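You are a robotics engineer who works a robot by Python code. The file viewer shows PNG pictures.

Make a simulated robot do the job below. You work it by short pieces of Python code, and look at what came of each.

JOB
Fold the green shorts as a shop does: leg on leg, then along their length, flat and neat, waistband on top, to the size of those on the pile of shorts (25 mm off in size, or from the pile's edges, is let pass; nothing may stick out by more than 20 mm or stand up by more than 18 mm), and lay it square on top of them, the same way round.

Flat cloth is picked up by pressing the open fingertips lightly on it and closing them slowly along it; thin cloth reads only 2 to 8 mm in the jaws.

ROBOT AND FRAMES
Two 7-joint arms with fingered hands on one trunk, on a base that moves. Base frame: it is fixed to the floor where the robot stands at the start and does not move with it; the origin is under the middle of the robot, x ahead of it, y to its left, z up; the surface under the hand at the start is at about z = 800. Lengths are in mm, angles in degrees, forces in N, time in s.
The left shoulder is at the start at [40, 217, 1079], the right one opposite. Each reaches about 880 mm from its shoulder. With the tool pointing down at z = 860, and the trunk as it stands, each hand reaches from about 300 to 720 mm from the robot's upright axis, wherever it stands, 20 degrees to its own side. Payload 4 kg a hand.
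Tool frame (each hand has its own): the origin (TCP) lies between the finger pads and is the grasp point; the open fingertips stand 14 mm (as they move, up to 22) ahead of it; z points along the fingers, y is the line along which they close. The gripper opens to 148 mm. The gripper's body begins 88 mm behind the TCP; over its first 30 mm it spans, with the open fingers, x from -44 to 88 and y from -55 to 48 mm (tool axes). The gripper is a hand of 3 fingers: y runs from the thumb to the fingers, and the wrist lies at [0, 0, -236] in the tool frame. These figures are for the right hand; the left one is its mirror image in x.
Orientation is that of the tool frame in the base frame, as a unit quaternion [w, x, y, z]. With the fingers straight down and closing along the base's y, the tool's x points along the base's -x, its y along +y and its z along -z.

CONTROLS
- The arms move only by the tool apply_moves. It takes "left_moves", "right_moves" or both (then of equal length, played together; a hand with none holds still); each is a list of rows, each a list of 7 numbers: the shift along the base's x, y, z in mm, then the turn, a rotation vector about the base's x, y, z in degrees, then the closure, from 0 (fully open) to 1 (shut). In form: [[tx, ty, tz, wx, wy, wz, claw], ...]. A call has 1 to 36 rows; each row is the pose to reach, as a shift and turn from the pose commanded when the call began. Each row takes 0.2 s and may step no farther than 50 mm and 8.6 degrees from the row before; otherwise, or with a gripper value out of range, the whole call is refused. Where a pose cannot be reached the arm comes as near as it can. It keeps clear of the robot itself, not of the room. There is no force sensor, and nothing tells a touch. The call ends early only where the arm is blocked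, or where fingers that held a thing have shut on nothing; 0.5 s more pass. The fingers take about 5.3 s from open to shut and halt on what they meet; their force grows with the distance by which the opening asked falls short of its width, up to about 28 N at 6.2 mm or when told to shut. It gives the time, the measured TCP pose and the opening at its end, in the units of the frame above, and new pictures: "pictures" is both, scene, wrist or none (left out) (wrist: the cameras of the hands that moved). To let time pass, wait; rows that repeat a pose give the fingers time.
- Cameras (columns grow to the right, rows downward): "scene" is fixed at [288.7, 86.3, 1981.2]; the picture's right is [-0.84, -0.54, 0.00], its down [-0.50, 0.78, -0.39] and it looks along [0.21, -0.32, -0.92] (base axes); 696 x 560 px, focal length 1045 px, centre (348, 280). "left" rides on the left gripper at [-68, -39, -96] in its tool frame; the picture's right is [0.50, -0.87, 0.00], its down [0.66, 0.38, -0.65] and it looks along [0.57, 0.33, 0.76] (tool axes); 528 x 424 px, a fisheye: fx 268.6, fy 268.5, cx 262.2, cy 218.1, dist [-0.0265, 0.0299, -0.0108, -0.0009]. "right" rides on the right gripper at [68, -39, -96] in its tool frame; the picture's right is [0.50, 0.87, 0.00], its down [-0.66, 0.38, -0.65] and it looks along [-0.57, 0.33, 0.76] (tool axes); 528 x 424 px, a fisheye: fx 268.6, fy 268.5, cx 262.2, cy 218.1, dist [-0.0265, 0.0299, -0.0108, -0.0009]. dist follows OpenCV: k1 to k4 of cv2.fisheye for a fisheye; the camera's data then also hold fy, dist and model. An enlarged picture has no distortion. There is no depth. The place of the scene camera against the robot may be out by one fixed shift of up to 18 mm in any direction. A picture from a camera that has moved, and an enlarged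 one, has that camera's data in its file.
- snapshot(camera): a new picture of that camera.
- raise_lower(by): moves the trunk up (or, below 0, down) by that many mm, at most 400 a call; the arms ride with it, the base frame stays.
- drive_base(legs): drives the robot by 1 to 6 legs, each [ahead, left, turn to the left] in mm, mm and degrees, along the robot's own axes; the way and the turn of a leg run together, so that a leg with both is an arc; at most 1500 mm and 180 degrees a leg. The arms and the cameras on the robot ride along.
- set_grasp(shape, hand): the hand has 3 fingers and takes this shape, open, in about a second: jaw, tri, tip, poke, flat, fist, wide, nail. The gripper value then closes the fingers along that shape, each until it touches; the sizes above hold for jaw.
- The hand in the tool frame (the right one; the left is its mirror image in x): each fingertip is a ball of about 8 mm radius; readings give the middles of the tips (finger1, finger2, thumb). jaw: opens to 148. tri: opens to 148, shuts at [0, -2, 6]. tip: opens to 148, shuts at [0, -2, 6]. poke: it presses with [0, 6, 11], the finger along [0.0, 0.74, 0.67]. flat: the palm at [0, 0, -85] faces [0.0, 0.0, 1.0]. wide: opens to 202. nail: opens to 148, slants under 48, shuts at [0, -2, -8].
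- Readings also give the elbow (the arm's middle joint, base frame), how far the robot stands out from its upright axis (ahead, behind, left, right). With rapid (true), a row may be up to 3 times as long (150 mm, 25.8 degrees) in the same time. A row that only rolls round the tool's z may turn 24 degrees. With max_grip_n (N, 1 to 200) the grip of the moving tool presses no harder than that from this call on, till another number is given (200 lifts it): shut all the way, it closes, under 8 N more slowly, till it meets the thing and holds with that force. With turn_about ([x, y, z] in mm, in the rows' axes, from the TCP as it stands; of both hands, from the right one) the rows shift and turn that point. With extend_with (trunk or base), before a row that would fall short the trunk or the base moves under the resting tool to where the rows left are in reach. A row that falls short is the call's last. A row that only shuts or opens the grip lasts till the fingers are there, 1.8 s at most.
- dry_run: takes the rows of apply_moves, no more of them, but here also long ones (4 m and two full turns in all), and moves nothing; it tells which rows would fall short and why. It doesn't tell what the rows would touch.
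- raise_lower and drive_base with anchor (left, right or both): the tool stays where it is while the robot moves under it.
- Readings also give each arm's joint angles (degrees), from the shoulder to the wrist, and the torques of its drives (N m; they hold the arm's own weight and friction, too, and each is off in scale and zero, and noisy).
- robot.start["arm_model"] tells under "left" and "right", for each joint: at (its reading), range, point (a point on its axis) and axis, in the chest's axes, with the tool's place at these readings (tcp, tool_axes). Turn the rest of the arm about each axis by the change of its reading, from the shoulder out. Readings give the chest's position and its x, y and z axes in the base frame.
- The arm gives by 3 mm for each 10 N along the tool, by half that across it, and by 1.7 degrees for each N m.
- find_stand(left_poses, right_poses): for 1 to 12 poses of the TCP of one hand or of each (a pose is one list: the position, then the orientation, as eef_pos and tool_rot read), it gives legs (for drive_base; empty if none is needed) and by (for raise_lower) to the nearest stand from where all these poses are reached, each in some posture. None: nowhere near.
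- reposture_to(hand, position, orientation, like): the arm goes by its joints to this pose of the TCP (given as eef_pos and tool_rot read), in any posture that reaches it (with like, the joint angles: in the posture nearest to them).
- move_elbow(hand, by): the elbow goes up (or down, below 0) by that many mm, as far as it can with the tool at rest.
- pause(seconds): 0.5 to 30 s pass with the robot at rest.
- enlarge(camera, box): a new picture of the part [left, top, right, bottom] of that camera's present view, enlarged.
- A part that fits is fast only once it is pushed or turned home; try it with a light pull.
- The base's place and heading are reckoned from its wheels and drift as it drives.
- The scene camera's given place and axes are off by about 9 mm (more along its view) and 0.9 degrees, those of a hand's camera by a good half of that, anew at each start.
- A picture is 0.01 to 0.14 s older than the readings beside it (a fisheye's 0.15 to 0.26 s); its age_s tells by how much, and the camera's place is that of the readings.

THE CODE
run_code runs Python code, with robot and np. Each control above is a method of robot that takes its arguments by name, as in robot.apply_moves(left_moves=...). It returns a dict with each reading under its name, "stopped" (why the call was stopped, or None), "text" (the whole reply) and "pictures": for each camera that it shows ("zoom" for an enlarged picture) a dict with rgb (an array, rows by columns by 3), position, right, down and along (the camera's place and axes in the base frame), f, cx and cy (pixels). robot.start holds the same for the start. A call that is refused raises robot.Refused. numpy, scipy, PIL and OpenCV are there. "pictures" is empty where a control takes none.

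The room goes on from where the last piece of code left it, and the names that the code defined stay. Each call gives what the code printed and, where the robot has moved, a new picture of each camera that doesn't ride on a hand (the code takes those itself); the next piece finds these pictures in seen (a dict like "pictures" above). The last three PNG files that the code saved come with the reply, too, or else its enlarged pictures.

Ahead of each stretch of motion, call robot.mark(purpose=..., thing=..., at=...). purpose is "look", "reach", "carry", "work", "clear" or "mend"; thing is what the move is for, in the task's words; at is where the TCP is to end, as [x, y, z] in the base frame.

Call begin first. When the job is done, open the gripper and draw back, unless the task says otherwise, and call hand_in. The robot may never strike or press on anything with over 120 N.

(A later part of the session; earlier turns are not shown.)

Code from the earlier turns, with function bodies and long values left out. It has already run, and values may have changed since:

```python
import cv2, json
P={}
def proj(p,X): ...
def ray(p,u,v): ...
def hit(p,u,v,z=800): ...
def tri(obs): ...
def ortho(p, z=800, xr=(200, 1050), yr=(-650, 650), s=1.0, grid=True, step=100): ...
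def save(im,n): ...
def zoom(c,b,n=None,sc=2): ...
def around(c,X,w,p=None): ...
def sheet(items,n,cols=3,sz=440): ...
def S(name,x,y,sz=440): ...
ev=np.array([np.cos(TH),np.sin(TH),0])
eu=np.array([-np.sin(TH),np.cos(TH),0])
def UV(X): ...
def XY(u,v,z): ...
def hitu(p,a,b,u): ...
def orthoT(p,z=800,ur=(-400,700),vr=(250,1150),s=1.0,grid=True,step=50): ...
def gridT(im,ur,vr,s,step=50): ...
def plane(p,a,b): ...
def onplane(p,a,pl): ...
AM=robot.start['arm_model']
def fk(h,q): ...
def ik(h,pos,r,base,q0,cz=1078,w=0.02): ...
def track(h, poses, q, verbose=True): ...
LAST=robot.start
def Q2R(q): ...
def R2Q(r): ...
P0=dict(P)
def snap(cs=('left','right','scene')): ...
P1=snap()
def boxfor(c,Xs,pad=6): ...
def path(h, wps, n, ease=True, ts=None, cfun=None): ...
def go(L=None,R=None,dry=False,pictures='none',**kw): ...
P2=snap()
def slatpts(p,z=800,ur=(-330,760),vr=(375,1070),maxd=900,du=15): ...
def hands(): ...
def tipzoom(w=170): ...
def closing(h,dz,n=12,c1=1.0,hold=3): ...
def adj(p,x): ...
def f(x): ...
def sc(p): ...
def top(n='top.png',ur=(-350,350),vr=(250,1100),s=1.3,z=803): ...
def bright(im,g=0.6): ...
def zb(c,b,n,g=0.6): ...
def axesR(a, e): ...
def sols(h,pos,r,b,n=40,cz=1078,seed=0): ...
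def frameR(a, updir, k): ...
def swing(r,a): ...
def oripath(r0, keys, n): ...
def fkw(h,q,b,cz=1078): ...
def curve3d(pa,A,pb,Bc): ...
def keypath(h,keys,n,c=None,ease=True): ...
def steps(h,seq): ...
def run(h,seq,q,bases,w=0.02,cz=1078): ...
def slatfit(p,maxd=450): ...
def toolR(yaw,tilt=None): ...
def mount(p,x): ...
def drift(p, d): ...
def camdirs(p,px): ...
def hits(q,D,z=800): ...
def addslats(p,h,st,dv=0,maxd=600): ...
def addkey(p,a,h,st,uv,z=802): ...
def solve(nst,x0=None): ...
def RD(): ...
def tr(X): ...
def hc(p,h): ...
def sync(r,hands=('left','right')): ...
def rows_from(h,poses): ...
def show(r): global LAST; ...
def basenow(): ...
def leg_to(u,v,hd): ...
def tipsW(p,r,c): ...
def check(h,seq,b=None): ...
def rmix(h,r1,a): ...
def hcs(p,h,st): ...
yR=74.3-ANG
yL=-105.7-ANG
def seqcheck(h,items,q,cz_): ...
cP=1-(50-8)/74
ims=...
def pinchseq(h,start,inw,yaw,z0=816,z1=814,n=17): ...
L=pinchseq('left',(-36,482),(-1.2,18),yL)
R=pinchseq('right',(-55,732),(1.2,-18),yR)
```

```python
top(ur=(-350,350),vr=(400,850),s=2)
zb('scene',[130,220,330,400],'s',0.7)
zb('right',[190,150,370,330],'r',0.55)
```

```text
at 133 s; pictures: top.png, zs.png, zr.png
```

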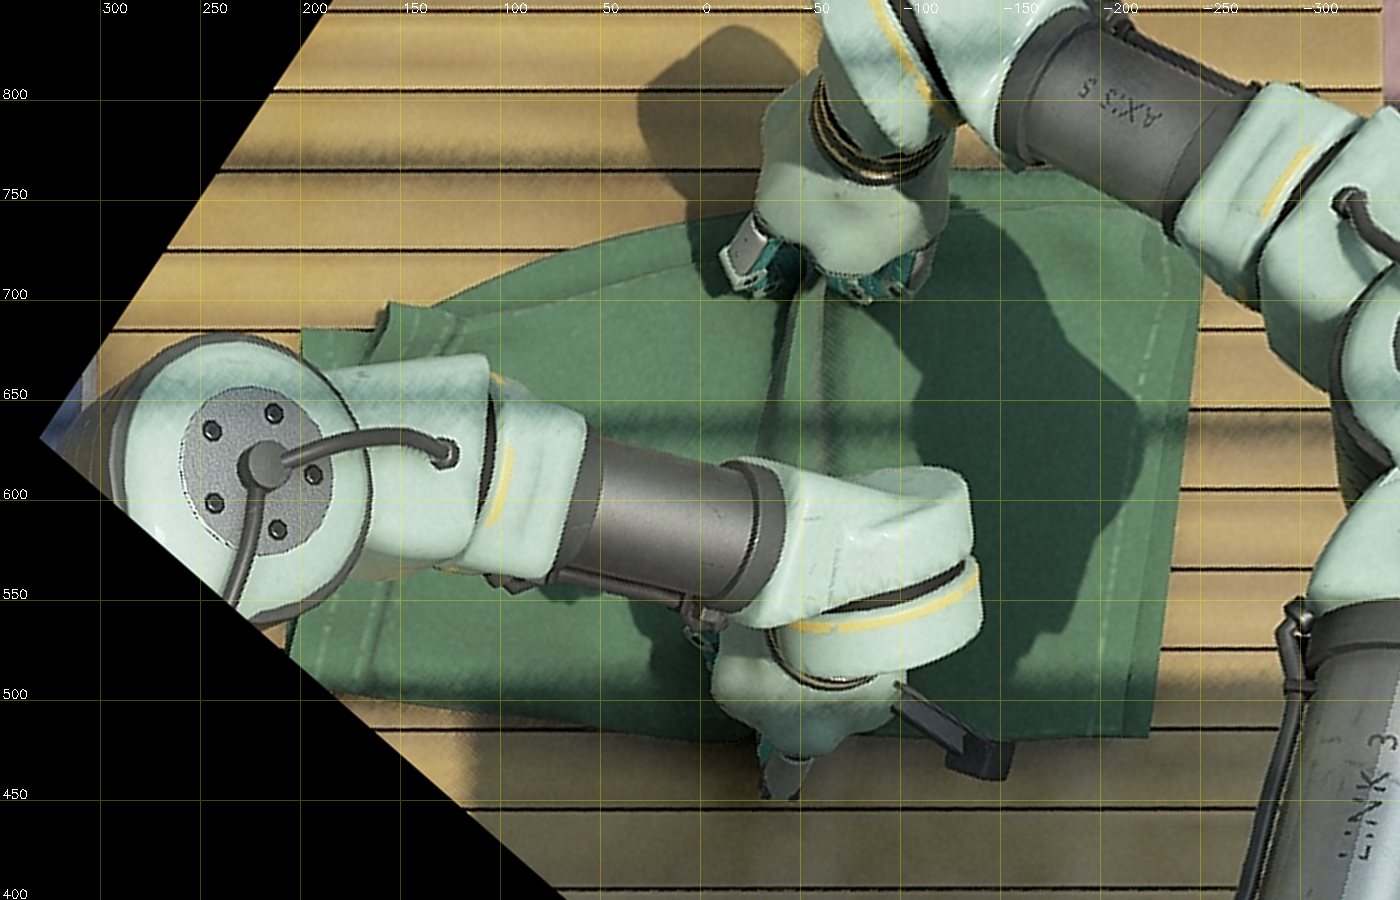

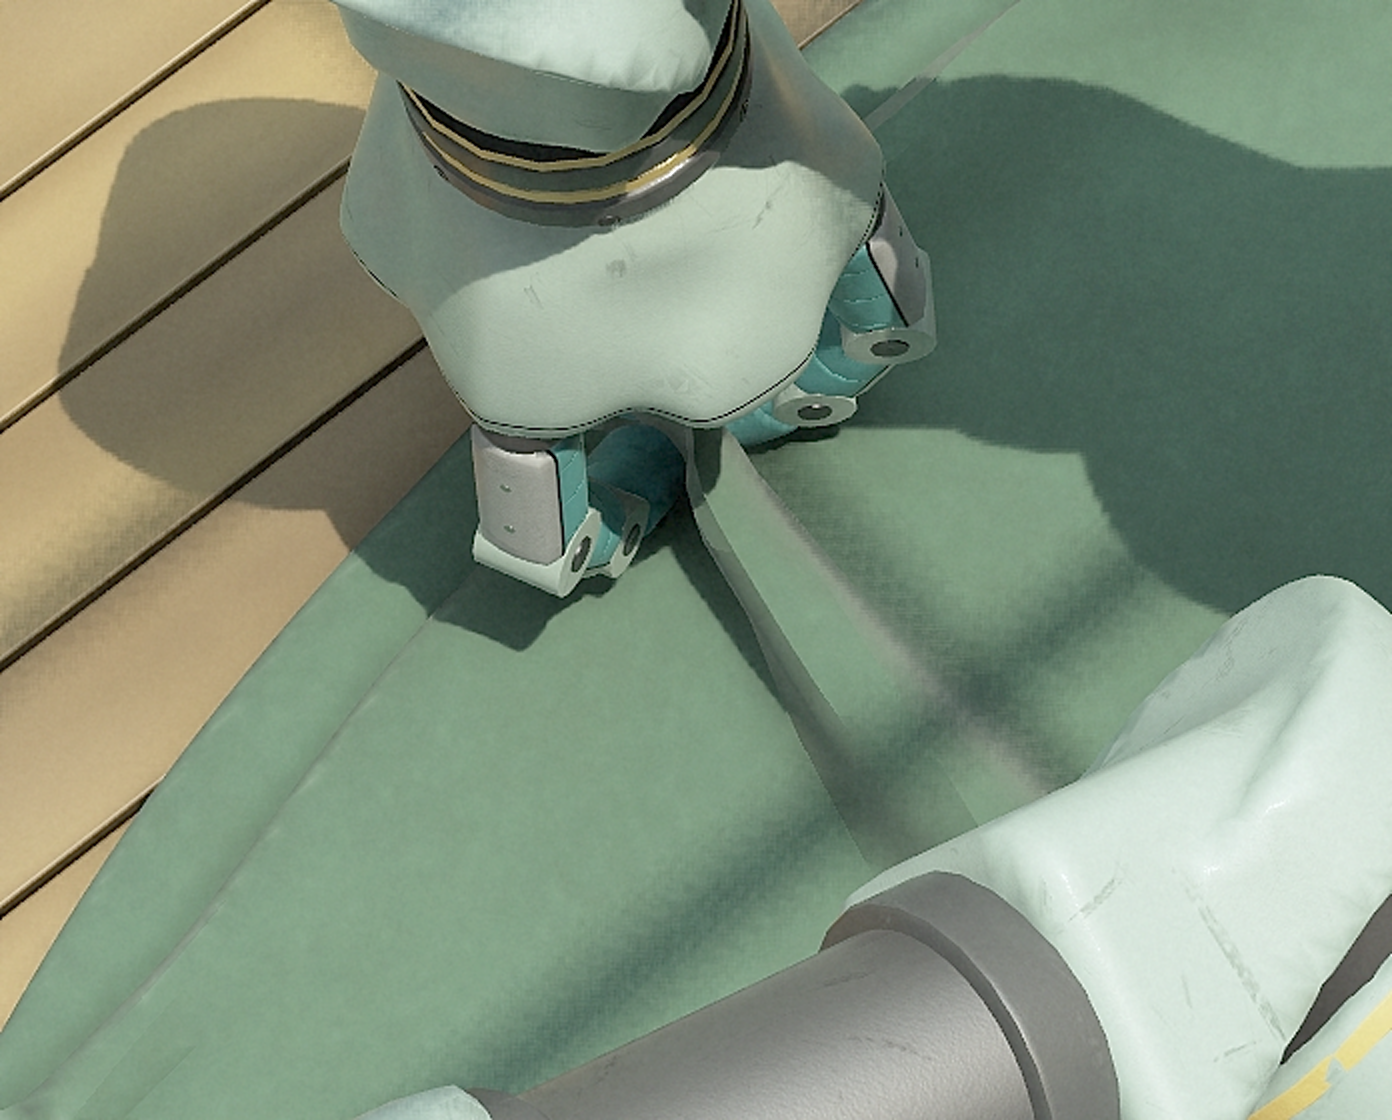

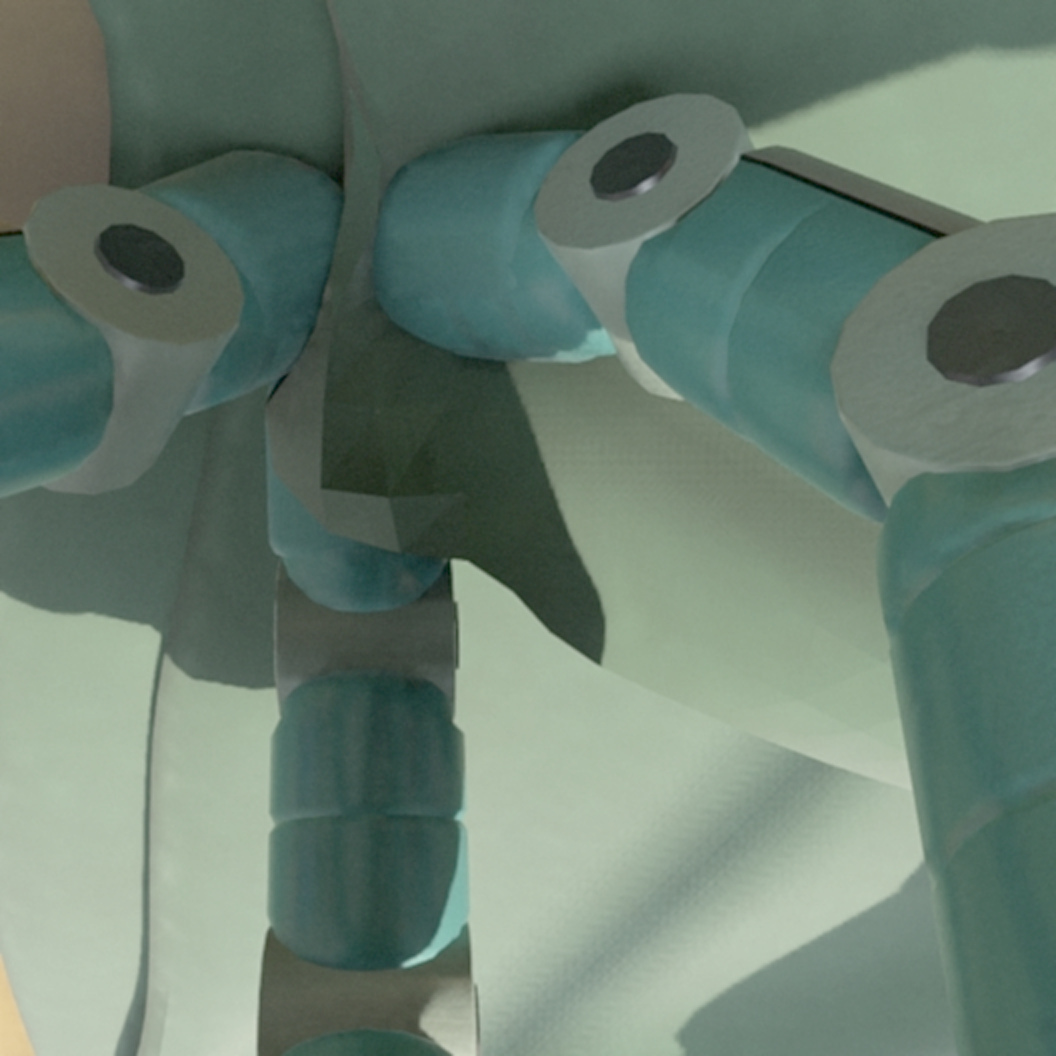

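```python
snap()
ims=[orthoT(hc(P['left'],'left'),z=803,ur=(-170,100),vr=(420,640),s=3,step=20),orthoT(hc(P['right'],'right'),z=802,ur=(-190,80),vr=(620,840),s=3,step=20)]
save(bright(np.hstack(ims),0.7),'o.png')
save(bright(orthoT(hc(P['right'],'right'),z=802,ur=(-300,260),vr=(450,850),s=2.5,step=50),0.7),'o2.png')
print(UV(hc(P['right'],'right')['position']),UV(hc(P['left'],'left')['position']))
```

```text
[-126.7  741.6  912.7] [-102.7  459.6  913.7]
at 133 s; pictures: o.png, o2.png
```

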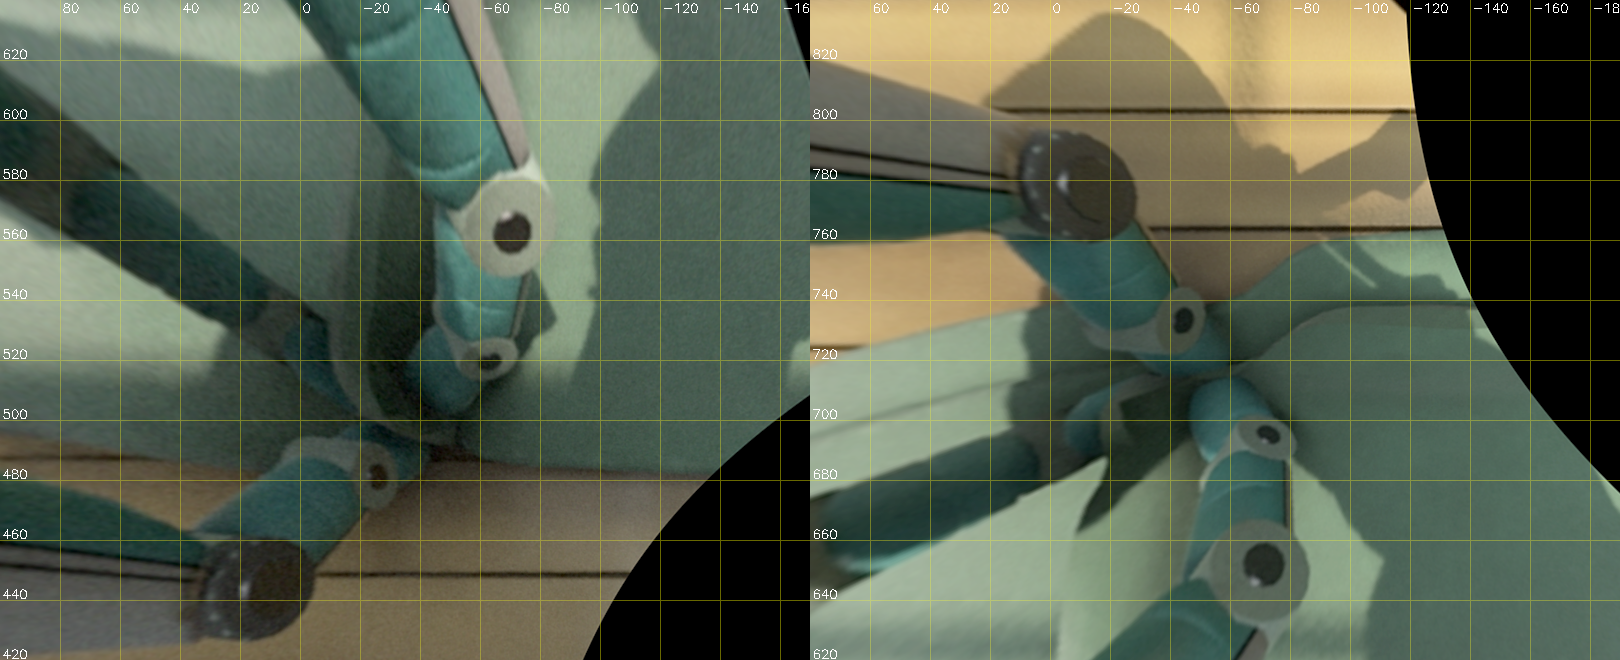

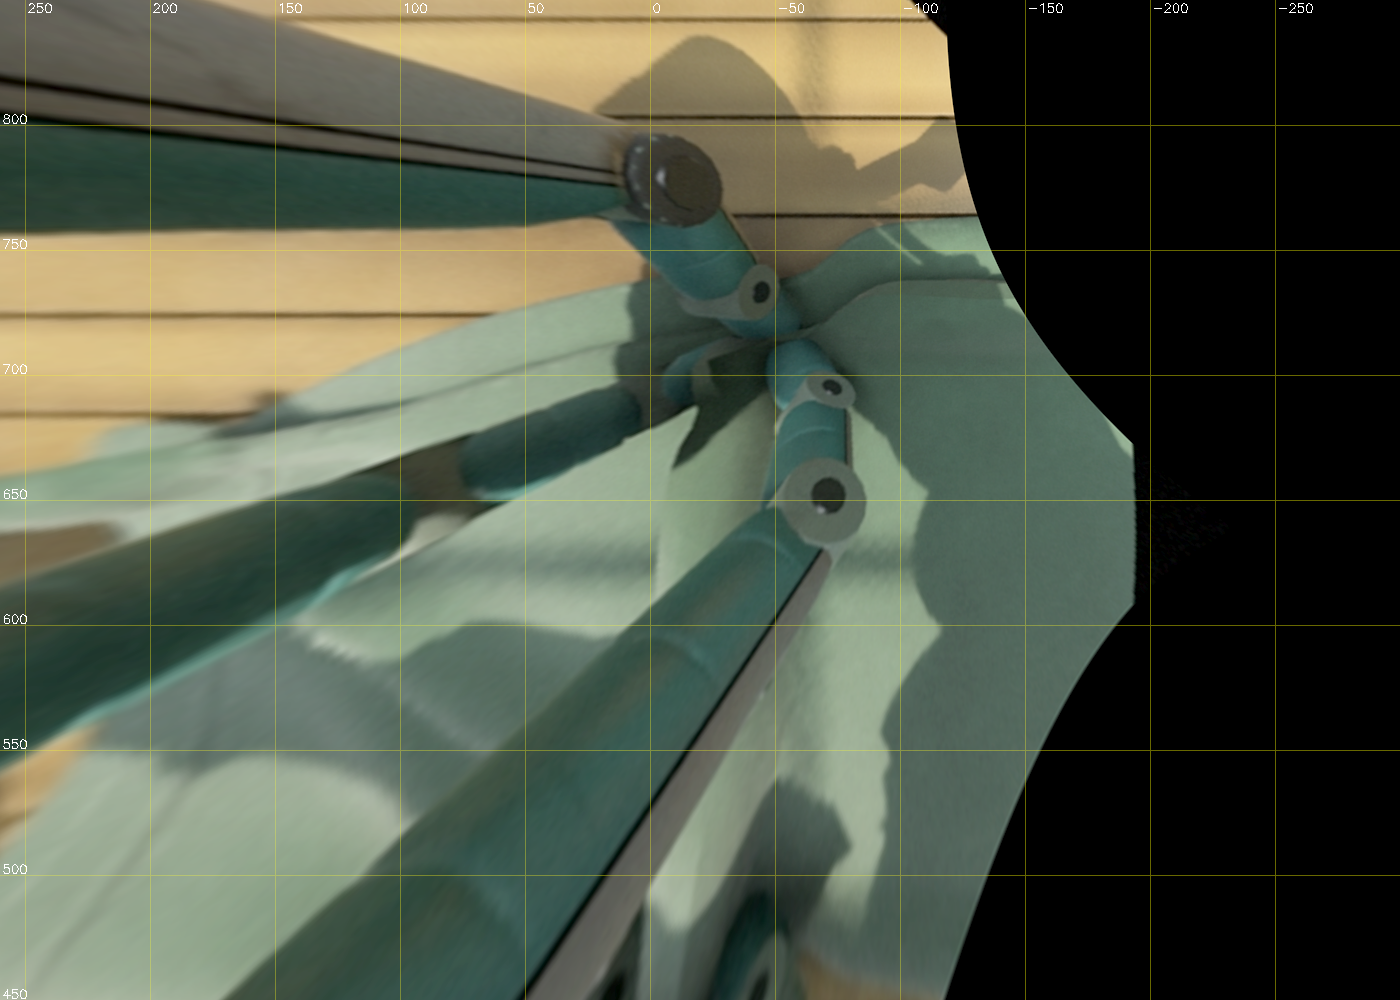

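```python
L=path('left',[((-37,500,856),None,None)],6)
R=path('right',[((-54,714,856),None,None)],6)
robot.mark(purpose='work',thing='green shorts, raise the cross fold',at=[float(x) for x in XY(-37,500,856)])
r=go(L,R)
hands(); tipzoom(260)
top(ur=(-350,350),vr=(400,850),s=2)
```

```text
t 135.2 stopped None base [108.2 116.2 -10.5] chest z 1206.7
left uvz [-36.9 500.  855.7] d [ 0.1  0.  -0.3] rot err 0.0 w 20.5 tips [[-9.7, 7.6, 1.7], [8.4, 3.2, 0.6], [-0.4, -11.4, 2.7]] 
   q [91.9, -17.1, -114.1, 84.4, -107.7, 77.5, -110.8] elbow [ 220.4  488.  1206. ] tq [15.63, 0.35, 7.29, -0.02, 0.19, -0.06, -0.04]
right uvz [-54.5 714.1 856.2] d [-0.5  0.1  0.2] rot err 0.3 w 16.1 tips [[7.6, 2.9, 2.0], [-12.0, 5.1, 3.1], [-0.5, -8.8, 2.4]] 
   q [91.6, 28.4, -115.9, 74.8, -103.6, 78.1, 31.6] elbow [-227.8  518.8 1204. ] tq [19.25, 0.36, 4.73, -0.36, -0.18, 0.05, -0.17]
at 135 s; pictures: scene, hands.png, tips.png, top.png
```

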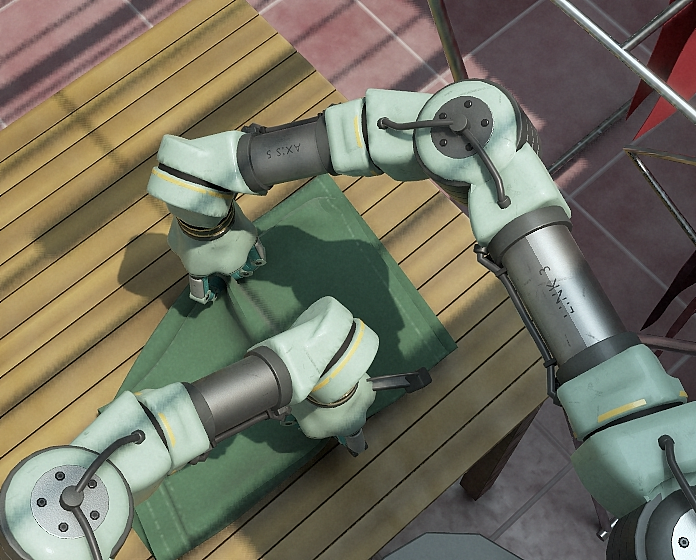

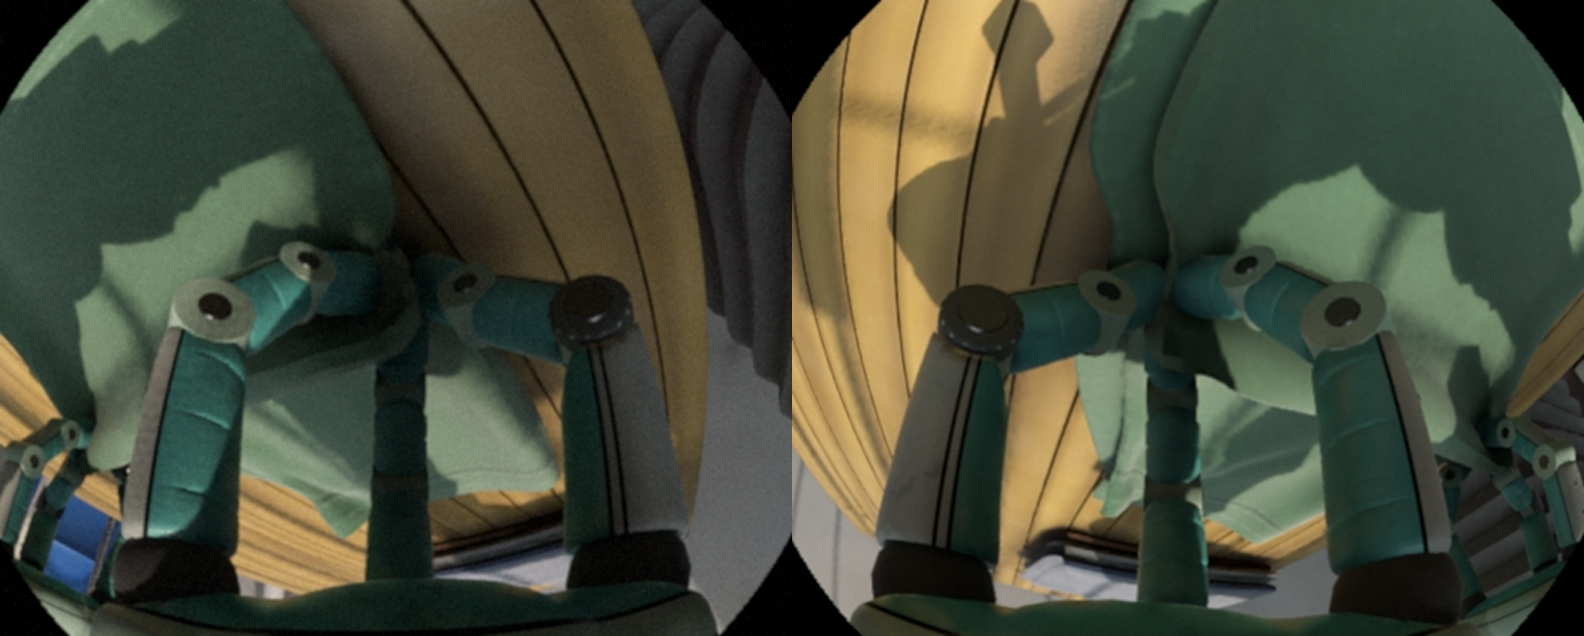

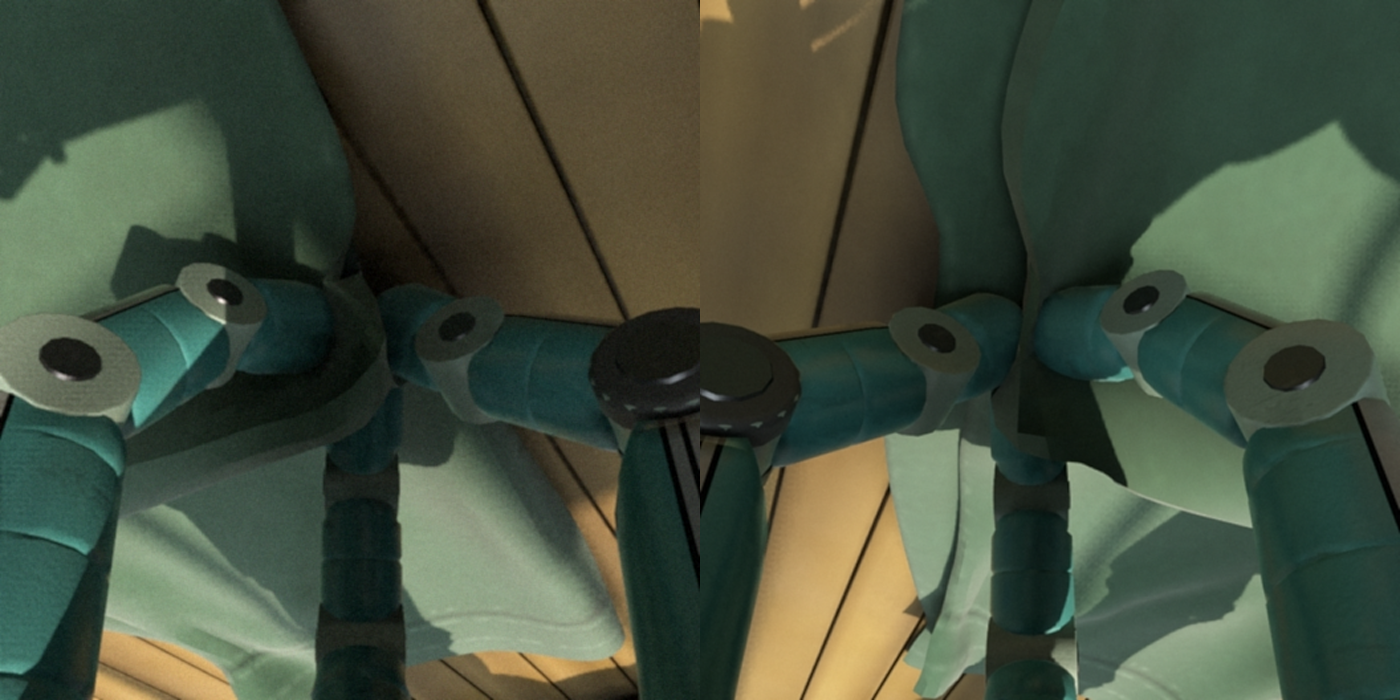

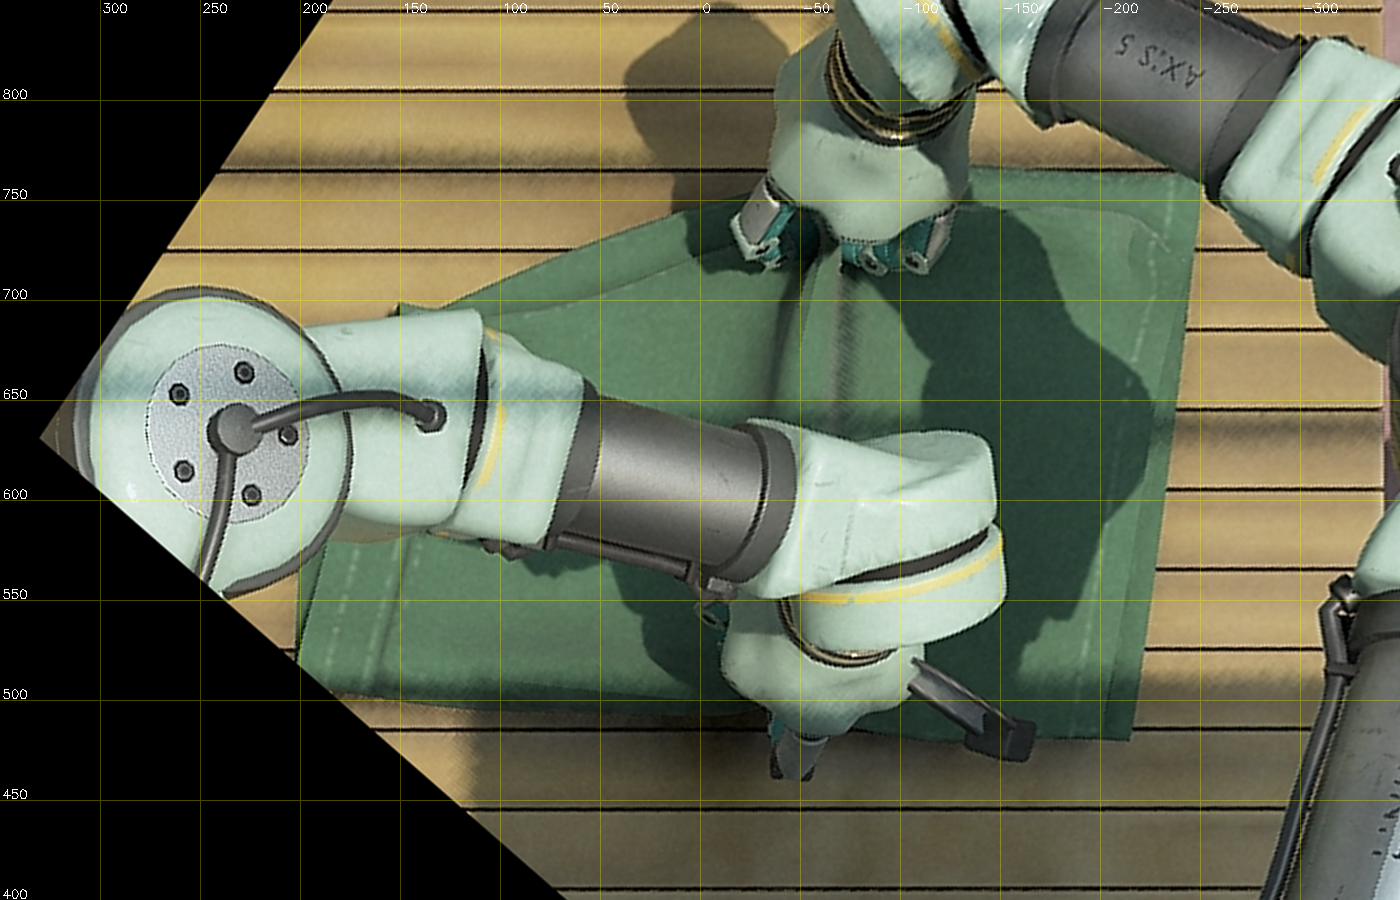

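```python
snap()
zb('scene',[130,220,330,400],'s',0.7)
zb('right',[120,20,340,240],'r',0.55)
zb('right',[150,200,330,380],'r2',0.7)
```

```text
at 135 s; pictures: zs.png, zr.png, zr2.png
```

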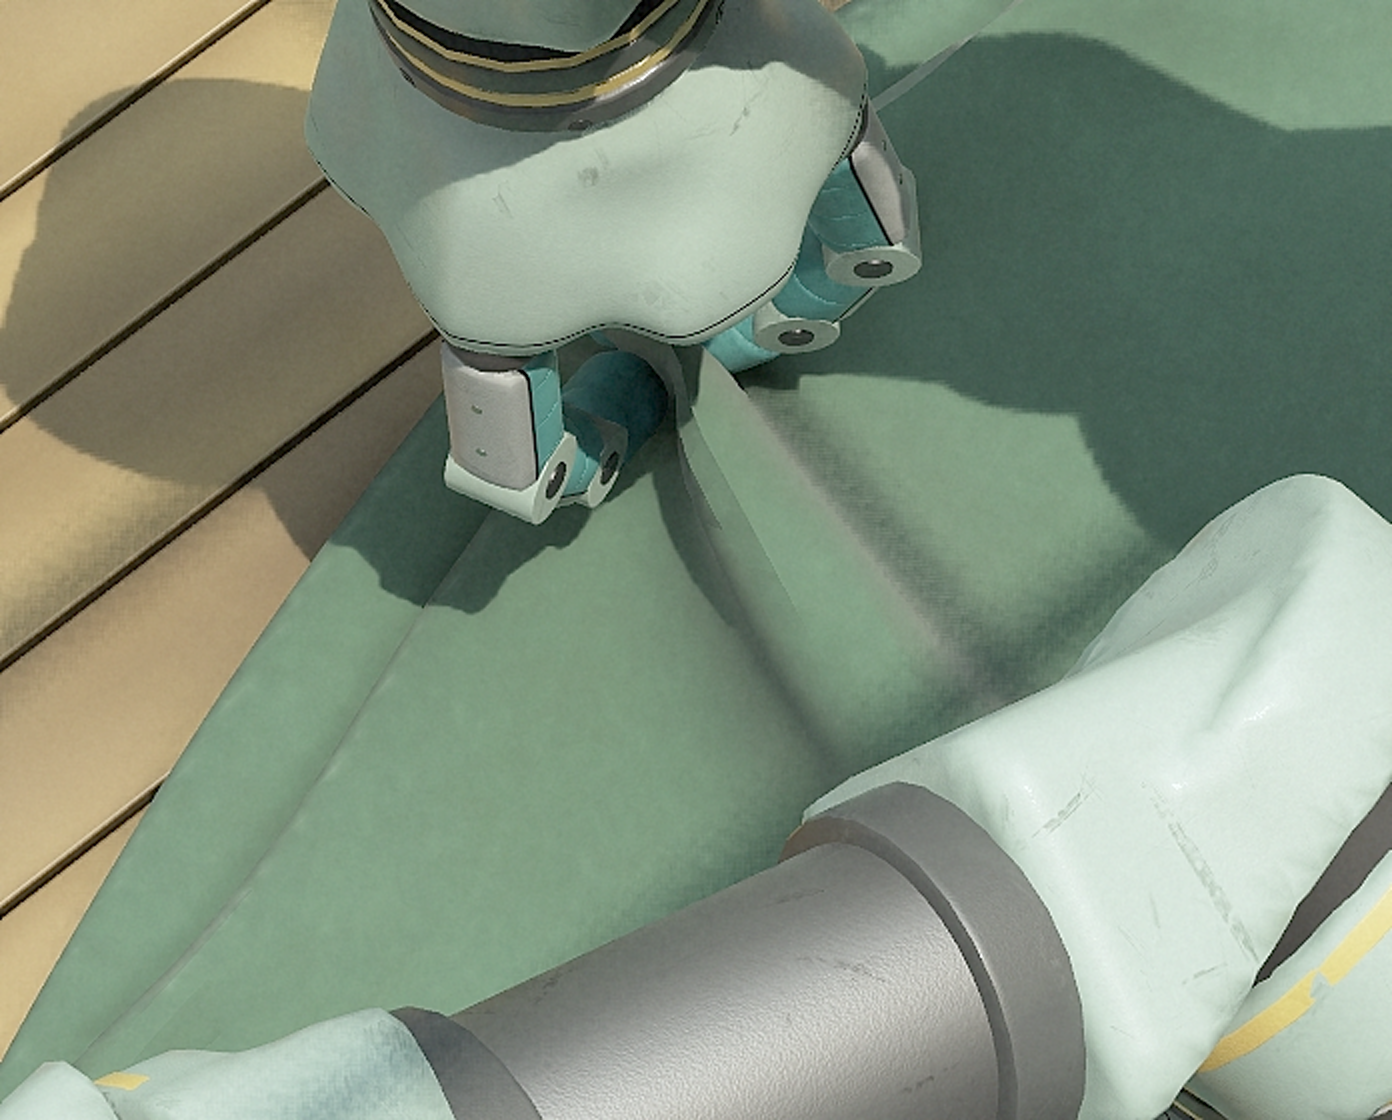

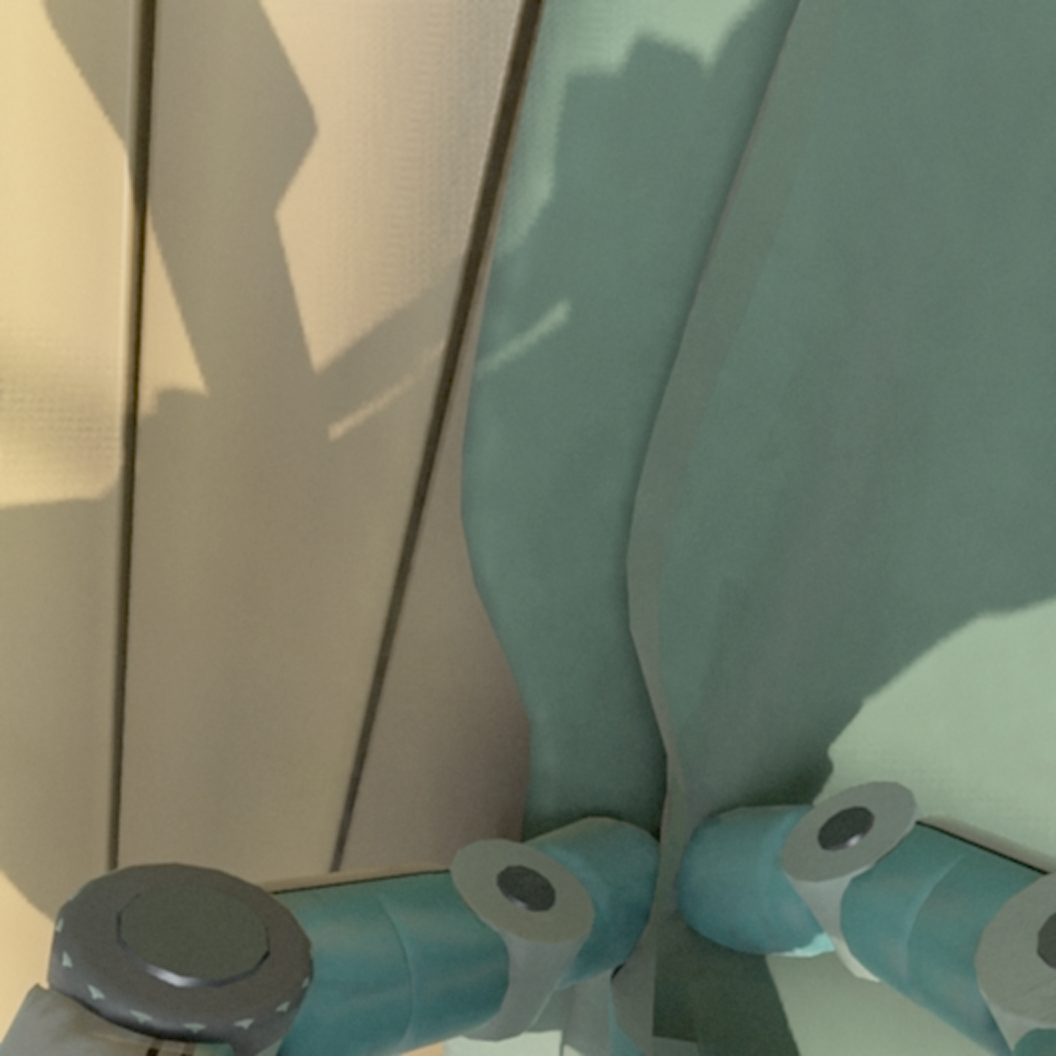

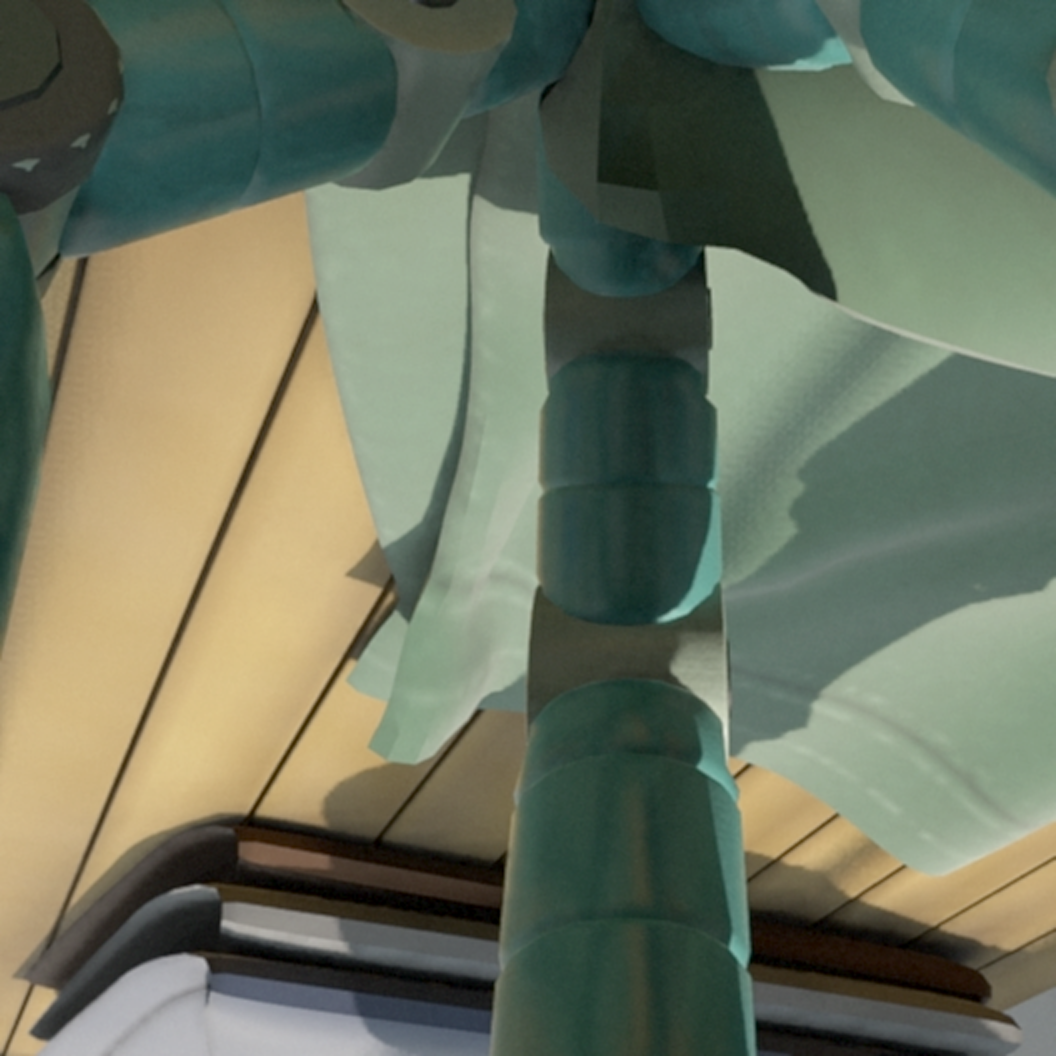

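```python
print(np.array(AM['left']['range']))
cz=LAST['chest position'][2]
b0=basenow()
for bu,hd in [(270,-10.5),(300,-10.5),(330,-10.5)]:
    b1=(bu,116,hd); du=bu-b0[0]
    print('--- base',b1)
    seqcheck('left',[((-37,500,856),yL,0,b0),((-37,500,1000),yL,0,b0),((-37,500,1140),yL,0,b0),((-37+du,500,1140),yL,0,b1),((620,440,1130),yL-1.7,20,b1),((540,436,1030),yL-1.7,35,b1),((345,430,880),yL-1.7,50,b1),((290,428,890),yL-1.7,50,b1)],np.array(LAST['left_joint angles']),cz)
    seqcheck('right',[((-54,714,856),yR,0,b0),((-54,714,1000),yR,0,b0),((-54,714,1140),yR,0,b0),((-54+du,714,1140),yR,0,b1),((610,654,1130),yR-1.7,20,b1),((530,650,1030),yR-1.7,35,b1),((333,644,880),yR-1.7,50,b1),((280,642,890),yR-1.7,50,b1)],np.array(LAST['right_joint angles']),cz)
```

```text
6039), np.float64(-10.502962182079477)) err 0 [ 121.  -14.  -95.   78.  -89.  102. -132.] elbow [ 237.  444. 1385.] wrist [ -37.  500. 1376.]
left (np.float64(124.81616616749241), 500, 1140) 0 (270, 116, -10.5) err 0 [ 121.  -14.  -95.   78.  -89.  102. -132.] elbow [ 398.  444. 1385.] wrist [ 125.  500. 1376.]
left (620, 440, 1130) 20 (270, 116, -10.5) err 0 [ 143.   49. -127.  129. -108.  115. -163.] elbow [ 764.  282. 1401.] wrist [ 539.  440. 1351.]
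left (540, 436, 1030) 35 (270, 116, -10.5) err 0 [ 120.   24. -123.  135. -116.  113. -129.] elbow [ 644.  428. 1367.] wrist [ 405.  436. 1223.]
left (345, 430, 880) 50 (270, 116, -10.5) err 0 [  93.  -20. -129.   98. -116.  121. -120.] elbow [ 372.  484. 1210.] wrist [ 165.  430. 1031.]
left (290, 428, 890) 50 (270, 116, -10.5) err 0 [  84.  -22. -117.   88. -141.  149. -139.] elbow [ 357.  476. 1161.] wrist [ 110.  428. 1041.]
right (-54, 714, 856) 0 (np.float64(108.18383383250759), np.float64(116.24876237876039), np.float64(-10.502962182079477)) err 0 [  91.   29. -116.   74. -103.   78.   31.] elbow [-225.  522. 1201.] wrist [ -54.  714. 1092.]
right (-54, 714, 1000) 0 (np.float64(108.18383383250759), np.float64(116.24876237876039), np.float64(-10.502962182079477)) err 0 [ 106.   30. -116.   78.  -99.   92.   25.] elbow [-235.  508. 1290.] wrist [ -54.  714. 1236.]
right (-54, 714, 1140) 0 (np.float64(108.18383383250759), np.float64(116.24876237876039), np.float64(-10.502962182079477)) err 0 [ 120.   27. -117.   69.  -95.  108.   11.] elbow [-216.  487. 1367.] wrist [ -54.  714. 1376.]
right (np.float64(107.81616616749241), 714, 1140) 0 (270, 116, -10.5) err 0 [ 120.   27. -117.   69.  -95.  108.   11.] elbow [ -54.  487. 1367.] wrist [ 108.  714. 1376.]
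right (610, 654, 1130) 20 (270, 116, -10.5) err 37 [105. -22. -90.  36. -94.  85.  45.] elbow [ 250.  476. 1292.] wrist [ 484.  624. 1336.]
right (530, 650, 1030) 35 (270, 116, -10.5) err 22 [ 90.  -3. -87.  63. -98.  70.  55.] elbow [ 142.  533. 1211.] wrist [ 395.  650. 1223.]
right (333, 644, 880) 50 (270, 116, -10.5) err 0 [ 64.  31. -81.  88. -92.  50.  39.] elbow [ -76.  488. 1069.] wrist [ 152.  644. 1031.]
right (280, 642, 890) 50 (270, 116, -10.5) err 0 [ 64.  38. -80.  91. -89.  53.  33.] elbow [-118.  471. 1079.] wrist [  99.  642. 1041.]
--- base (300, 116, -10.5)
left (-37, 500, 856) 0 (np.float64(108.18383383250759), np.float64(116.24876237876039), np.float64(-10.502962182079477)) err 0 [  91.  -18. -114.   82. -107.   78. -113.] elbow [ 219.  487. 1203.] wrist [ -37.  500. 1092.]
left (-37, 500, 1000) 0 (np.float64(108.18383383250759), np.float64(116.24876237876039), np.float64(-10.502962182079477)) err 0 [ 107.  -15. -103.   86.  -98.   89. -119.] elbow [ 234.  479. 1301.] wrist [ -37.  500. 1236.]
left (-37, 500, 1140) 0 (np.float64(108.18383383250759), np.float64(116.24876237876039), np.float64(-10.502962182079477)) err 0 [ 121.  -14.  -95.   78.  -89.  102. -132.] elbow [ 237.  444. 1385.] wrist [ -37.  500. 1376.]
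left (np.float64(154.8161661674924), 500, 1140) 0 (300, 116, -10.5) err 0 [ 121.  -14.  -95.   78.  -89.  102. -132.] elbow [ 428.  444. 1385.] wrist [ 155.  500. 1376.]
left (620, 440, 1130) 20 (300, 116, -10.5) err 0 [ 140.   45. -123.  130. -105.  114. -158.] elbow [ 776.  303. 1409.] wrist [ 539.  440. 1351.]
left (540, 436, 1030) 35 (300, 116, -10.5) err 0 [ 119.   19. -121.  133. -113.  113. -126.] elbow [ 643.  441. 1369.] wrist [ 405.  436. 1223.]
left (345, 430, 880) 50 (300, 116, -10.5) err 0 [  90.  -22. -125.   92. -123.  130. -126.] elbow [ 390.  479. 1189.] wrist [ 165.  430. 1031.]
left (290, 428, 890) 50 (300, 116, -10.5) err 12 [  80.  -22. -111.   85. -159.  163. -153.] elbow [ 386.  471. 1139.] wrist [ 124.  431. 1050.]
right (-54, 714, 856) 0 (np.float64(108.18383383250759), np.float64(116.24876237876039), np.float64(-10.502962182079477)) err 0 [  91.   29. -116.   74. -103.   78.   31.] elbow [-225.  522. 1201.] wrist [ -54.  714. 1092.]
right (-54, 714, 1000) 0 (np.float64(108.18383383250759), np.float64(116.24876237876039), np.float64(-10.502962182079477)) err 0 [ 106.   30. -116.   78.  -99.   92.   25.] elbow [-235.  508. 1290.] wrist [ -54.  714. 1236.]
right (-54, 714, 1140) 0 (np.float64(108.18383383250759), np.float64(116.24876237876039), np.float64(-10.502962182079477)) err 0 [ 120.   27. -117.   69.  -95.  108.   11.] elbow [-216.  487. 1367.] wrist [ -54.  714. 1376.]
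right (np.float64(137.8161661674924), 714, 1140) 0 (300, 116, -10.5) err 0 [ 120.   27. -117.   69.  -95.  108.   11.] elbow [ -24.  487. 1367.] wrist [ 138.  714. 1376.]
right (610, 654, 1130) 20 (300, 116, -10.5) err 21 [105. -22. -90.  32. -95.  92.  40.] elbow [ 280.  475. 1294.] wrist [ 504.  635. 1343.]
right (530, 650, 1030) 35 (300, 116, -10.5) err 7 [  89.    2.  -86.   69. -101.   71.   56.] elbow [ 139.  539. 1206.] wrist [ 395.  650. 1223.]
right (333, 644, 880) 50 (300, 116, -10.5) err 0 [ 62.  34. -78.  89. -92.  53.  35.] elbow [ -68.  476. 1067.] wrist [ 152.  644. 1031.]
right (280, 642, 890) 50 (300, 116, -10.5) err 0 [ 62.  41. -77.  92. -88.  56.  29.] elbow [-107.  457. 1077.] wrist [  99.  642. 1041.]
--- base (330, 116, -10.5)
left (-37, 500, 856) 0 (np.float64(108.18383383250759), np.float64(116.24876237876039), np.float64(-10.502962182079477)) err 0 [  91.  -18. -114.   82. -107.   78. -113.] elbow [ 219.  487. 1203.] wrist [ -37.  500. 1092.]
left (-37, 500, 1000) 0 (np.float64(108.18383383250759), np.float64(116.24876237876039), np.float64(-10.502962182079477)) err 0 [ 107.  -15. -103.   86.  -98.   89. -119.] elbow [ 234.  479. 1301.] wrist [ -37.  500. 1236.]
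left (-37, 500, 1140) 0 (np.float64(108.18383383250759), np.float64(116.24876237876039), np.float64(-10.502962182079477)) err 0 [ 121.  -14.  -95.   78.  -89.  102. -132.] elbow [ 237.  444. 1385.] wrist [ -37.  500. 1376.]
left (np.float64(184.8161661674924), 500, 1140) 0 (330, 116, -10.5) err 0 [ 121.  -14.  -95.   78.  -89.  102. -132.] elbow [ 458.  444. 1385.] wrist [ 185.  500. 1376.]
left (620, 440, 1130) 20 (330, 116, -10.5) err 0 [ 138.   41. -119.  130. -103.  113. -152.] elbow [ 785.  324. 1415.] wrist [ 539.  440. 1351.]
left (540, 436, 1030) 35 (330, 116, -10.5) err 0 [ 119.   14. -119.  131. -110.  112. -123.] elbow [ 642.  452. 1370.] wrist [ 405.  436. 1223.]
left (345, 430, 880) 50 (330, 116, -10.5) err 0 [  81.  -22. -116.   86. -149.  154. -145.] elbow [ 417.  473. 1144.] wrist [ 165.  430. 1032.]
left (290, 428, 890) 50 (330, 116, -10.5) err 30 [  78.  -22. -108.   84. -161.  163. -154.] elbow [ 415.  470. 1133.] wrist [ 147.  434. 1061.]
right (-54, 714, 856) 0 (np.float64(108.18383383250759), np.float64(116.24876237876039), np.float64(-10.502962182079477)) err 0 [  91.   29. -116.   74. -103.   78.   31.] elbow [-225.  522. 1201.] wrist [ -54.  714. 1092.]
right (-54, 714, 1000) 0 (np.float64(108.18383383250759), np.float64(116.24876237876039), np.float64(-10.502962182079477)) err 0 [ 106.   30. -116.   78.  -99.   92.   25.] elbow [-235.  508. 1290.] wrist [ -54.  714. 1236.]
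right (-54, 714, 1140) 0 (np.float64(108.18383383250759), np.float64(116.24876237876039), np.float64(-10.502962182079477)) err 0 [ 120.   27. -117.   69.  -95.  108.   11.] elbow [-216.  487. 1367.] wrist [ -54.  714. 1376.]
right (np.float64(167.8161661674924), 714, 1140) 0 (330, 116, -10.5) err 0 [ 120.   27. -117.   69.  -95.  108.   11.] elbow [   6.  487. 1367.] wrist [ 168.  714. 1376.]
right (610, 654, 1130) 20 (330, 116, -10.5) err 6 [105. -22. -90.  29. -97.  98.  33.] elbow [ 310.  475. 1296.] wrist [ 523.  648. 1349.]
right (530, 650, 1030) 35 (330, 116, -10.5) err 0 [  88.    7.  -84.   75. -103.   73.   57.] elbow [ 138.  542. 1200.] wrist [ 395.  650. 1223.]
right (333, 644, 880) 50 (330, 116, -10.5) err 0 [ 60.  38. -76.  90. -91.  55.  31.] elbow [ -58.  464. 1065.] wrist [ 152.  644. 1031.]
right (280, 642, 890) 50 (330, 116, -10.5) err 0 [ 60.  45. -74.  92. -87.  58.  24.] elbow [ -95.  444. 1076.] wrist [  99.  642. 1041.]
at 135 s; pictures: none, as the robot has not moved
```

```python
def findpics(o,name,depth=0,out=None):
    if out is None: out=[]
    if isinstance(o,dict):
        if 'rgb' in o and 'position' in o: out.append((name,o))
        elif depth<3:
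            for k,v in o.items(): findpics(v,f'{name}[{k!r}]',depth+1,out)
    elif isinstance(o,(list,tuple)) and depth<3 and len(o)<60:
        for i,v in enumerate(o): findpics(v,f'{name}[{i}]',depth+1,out)
    return out
allp=[]; seenid=set()
for k,v in list(globals().items()):
    if k.startswith('_') or k in('allp',): continue
    for n_,p_ in findpics(v,k):
        if id(p_['rgb']) in seenid: continue
        seenid.add(id(p_['rgb'])); allp.append((n_,p_))
for i,(n_,p_) in enumerate(allp):
    if p_['rgb'].shape[1]==528 and p_.get('dist') is not None:
        a=np.array(p_['along']); print(i,n_,np.round(UV(p_['position'])),np.round([a@eu,a@ev,a[2]],2))
```

```text
1 P['left'] [-101.  453.  952.] [ 0.5  0.4 -0.8]
2 P['right'] [-131.  743.  952.] [ 0.6 -0.3 -0.8]
76 P0['left'] [ 183.  589. 1210.] [ 0.2 -0.6 -0.8]
77 P0['right'] [-313.  400. 1211.] [ 0.5  0.5 -0.8]
78 P1['left'] [  79.  537. 1210.] [ 0.3 -0.6 -0.8]
79 P1['right'] [-346.  219. 1211.] [ 0.3  0.6 -0.8]
81 P2['left'] [145. 613. 978.] [ 0.5 -0.5 -0.8]
82 P2['right'] [-301.  453.  977.] [ 0.6 -0.2 -0.8]
85 OBS[6][0] [116. 661. 968.] [ 0.5 -0.5 -0.8]
86 OBS[7][0] [-159.  692.  971.] [-0.6  0.4 -0.7]
at 135 s; pictures: none, as the robot has not moved
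```

```python
def virt(p,look,f=330,W=700,H=600):
    look=np.array(look,float); look/=np.linalg.norm(look); rt=np.cross(look,[0,0,1]); rt/=np.linalg.norm(rt); dn=np.cross(look,rt)
    x,y=np.meshgrid(np.arange(W)-W/2,np.arange(H)-H/2)
    X=np.array(p['position'])+1000*(look+x[...,None]/f*rt+y[...,None]/f*dn)
    uv=proj(p,X).astype(np.float32)
    return cv2.remap(p['rgb'],uv[...,0],uv[...,1],cv2.INTER_CUBIC)
ims=[cv2.resize(q['rgb'],(792,636),interpolation=cv2.INTER_CUBIC) for q in (P0['left'],P0['right'],P2['left'],P1['right'])]
save(np.vstack([np.hstack(ims[:2]),np.hstack(ims[2:])]),'old.png')
```

```text
at 135 s; pictures: old.png
```

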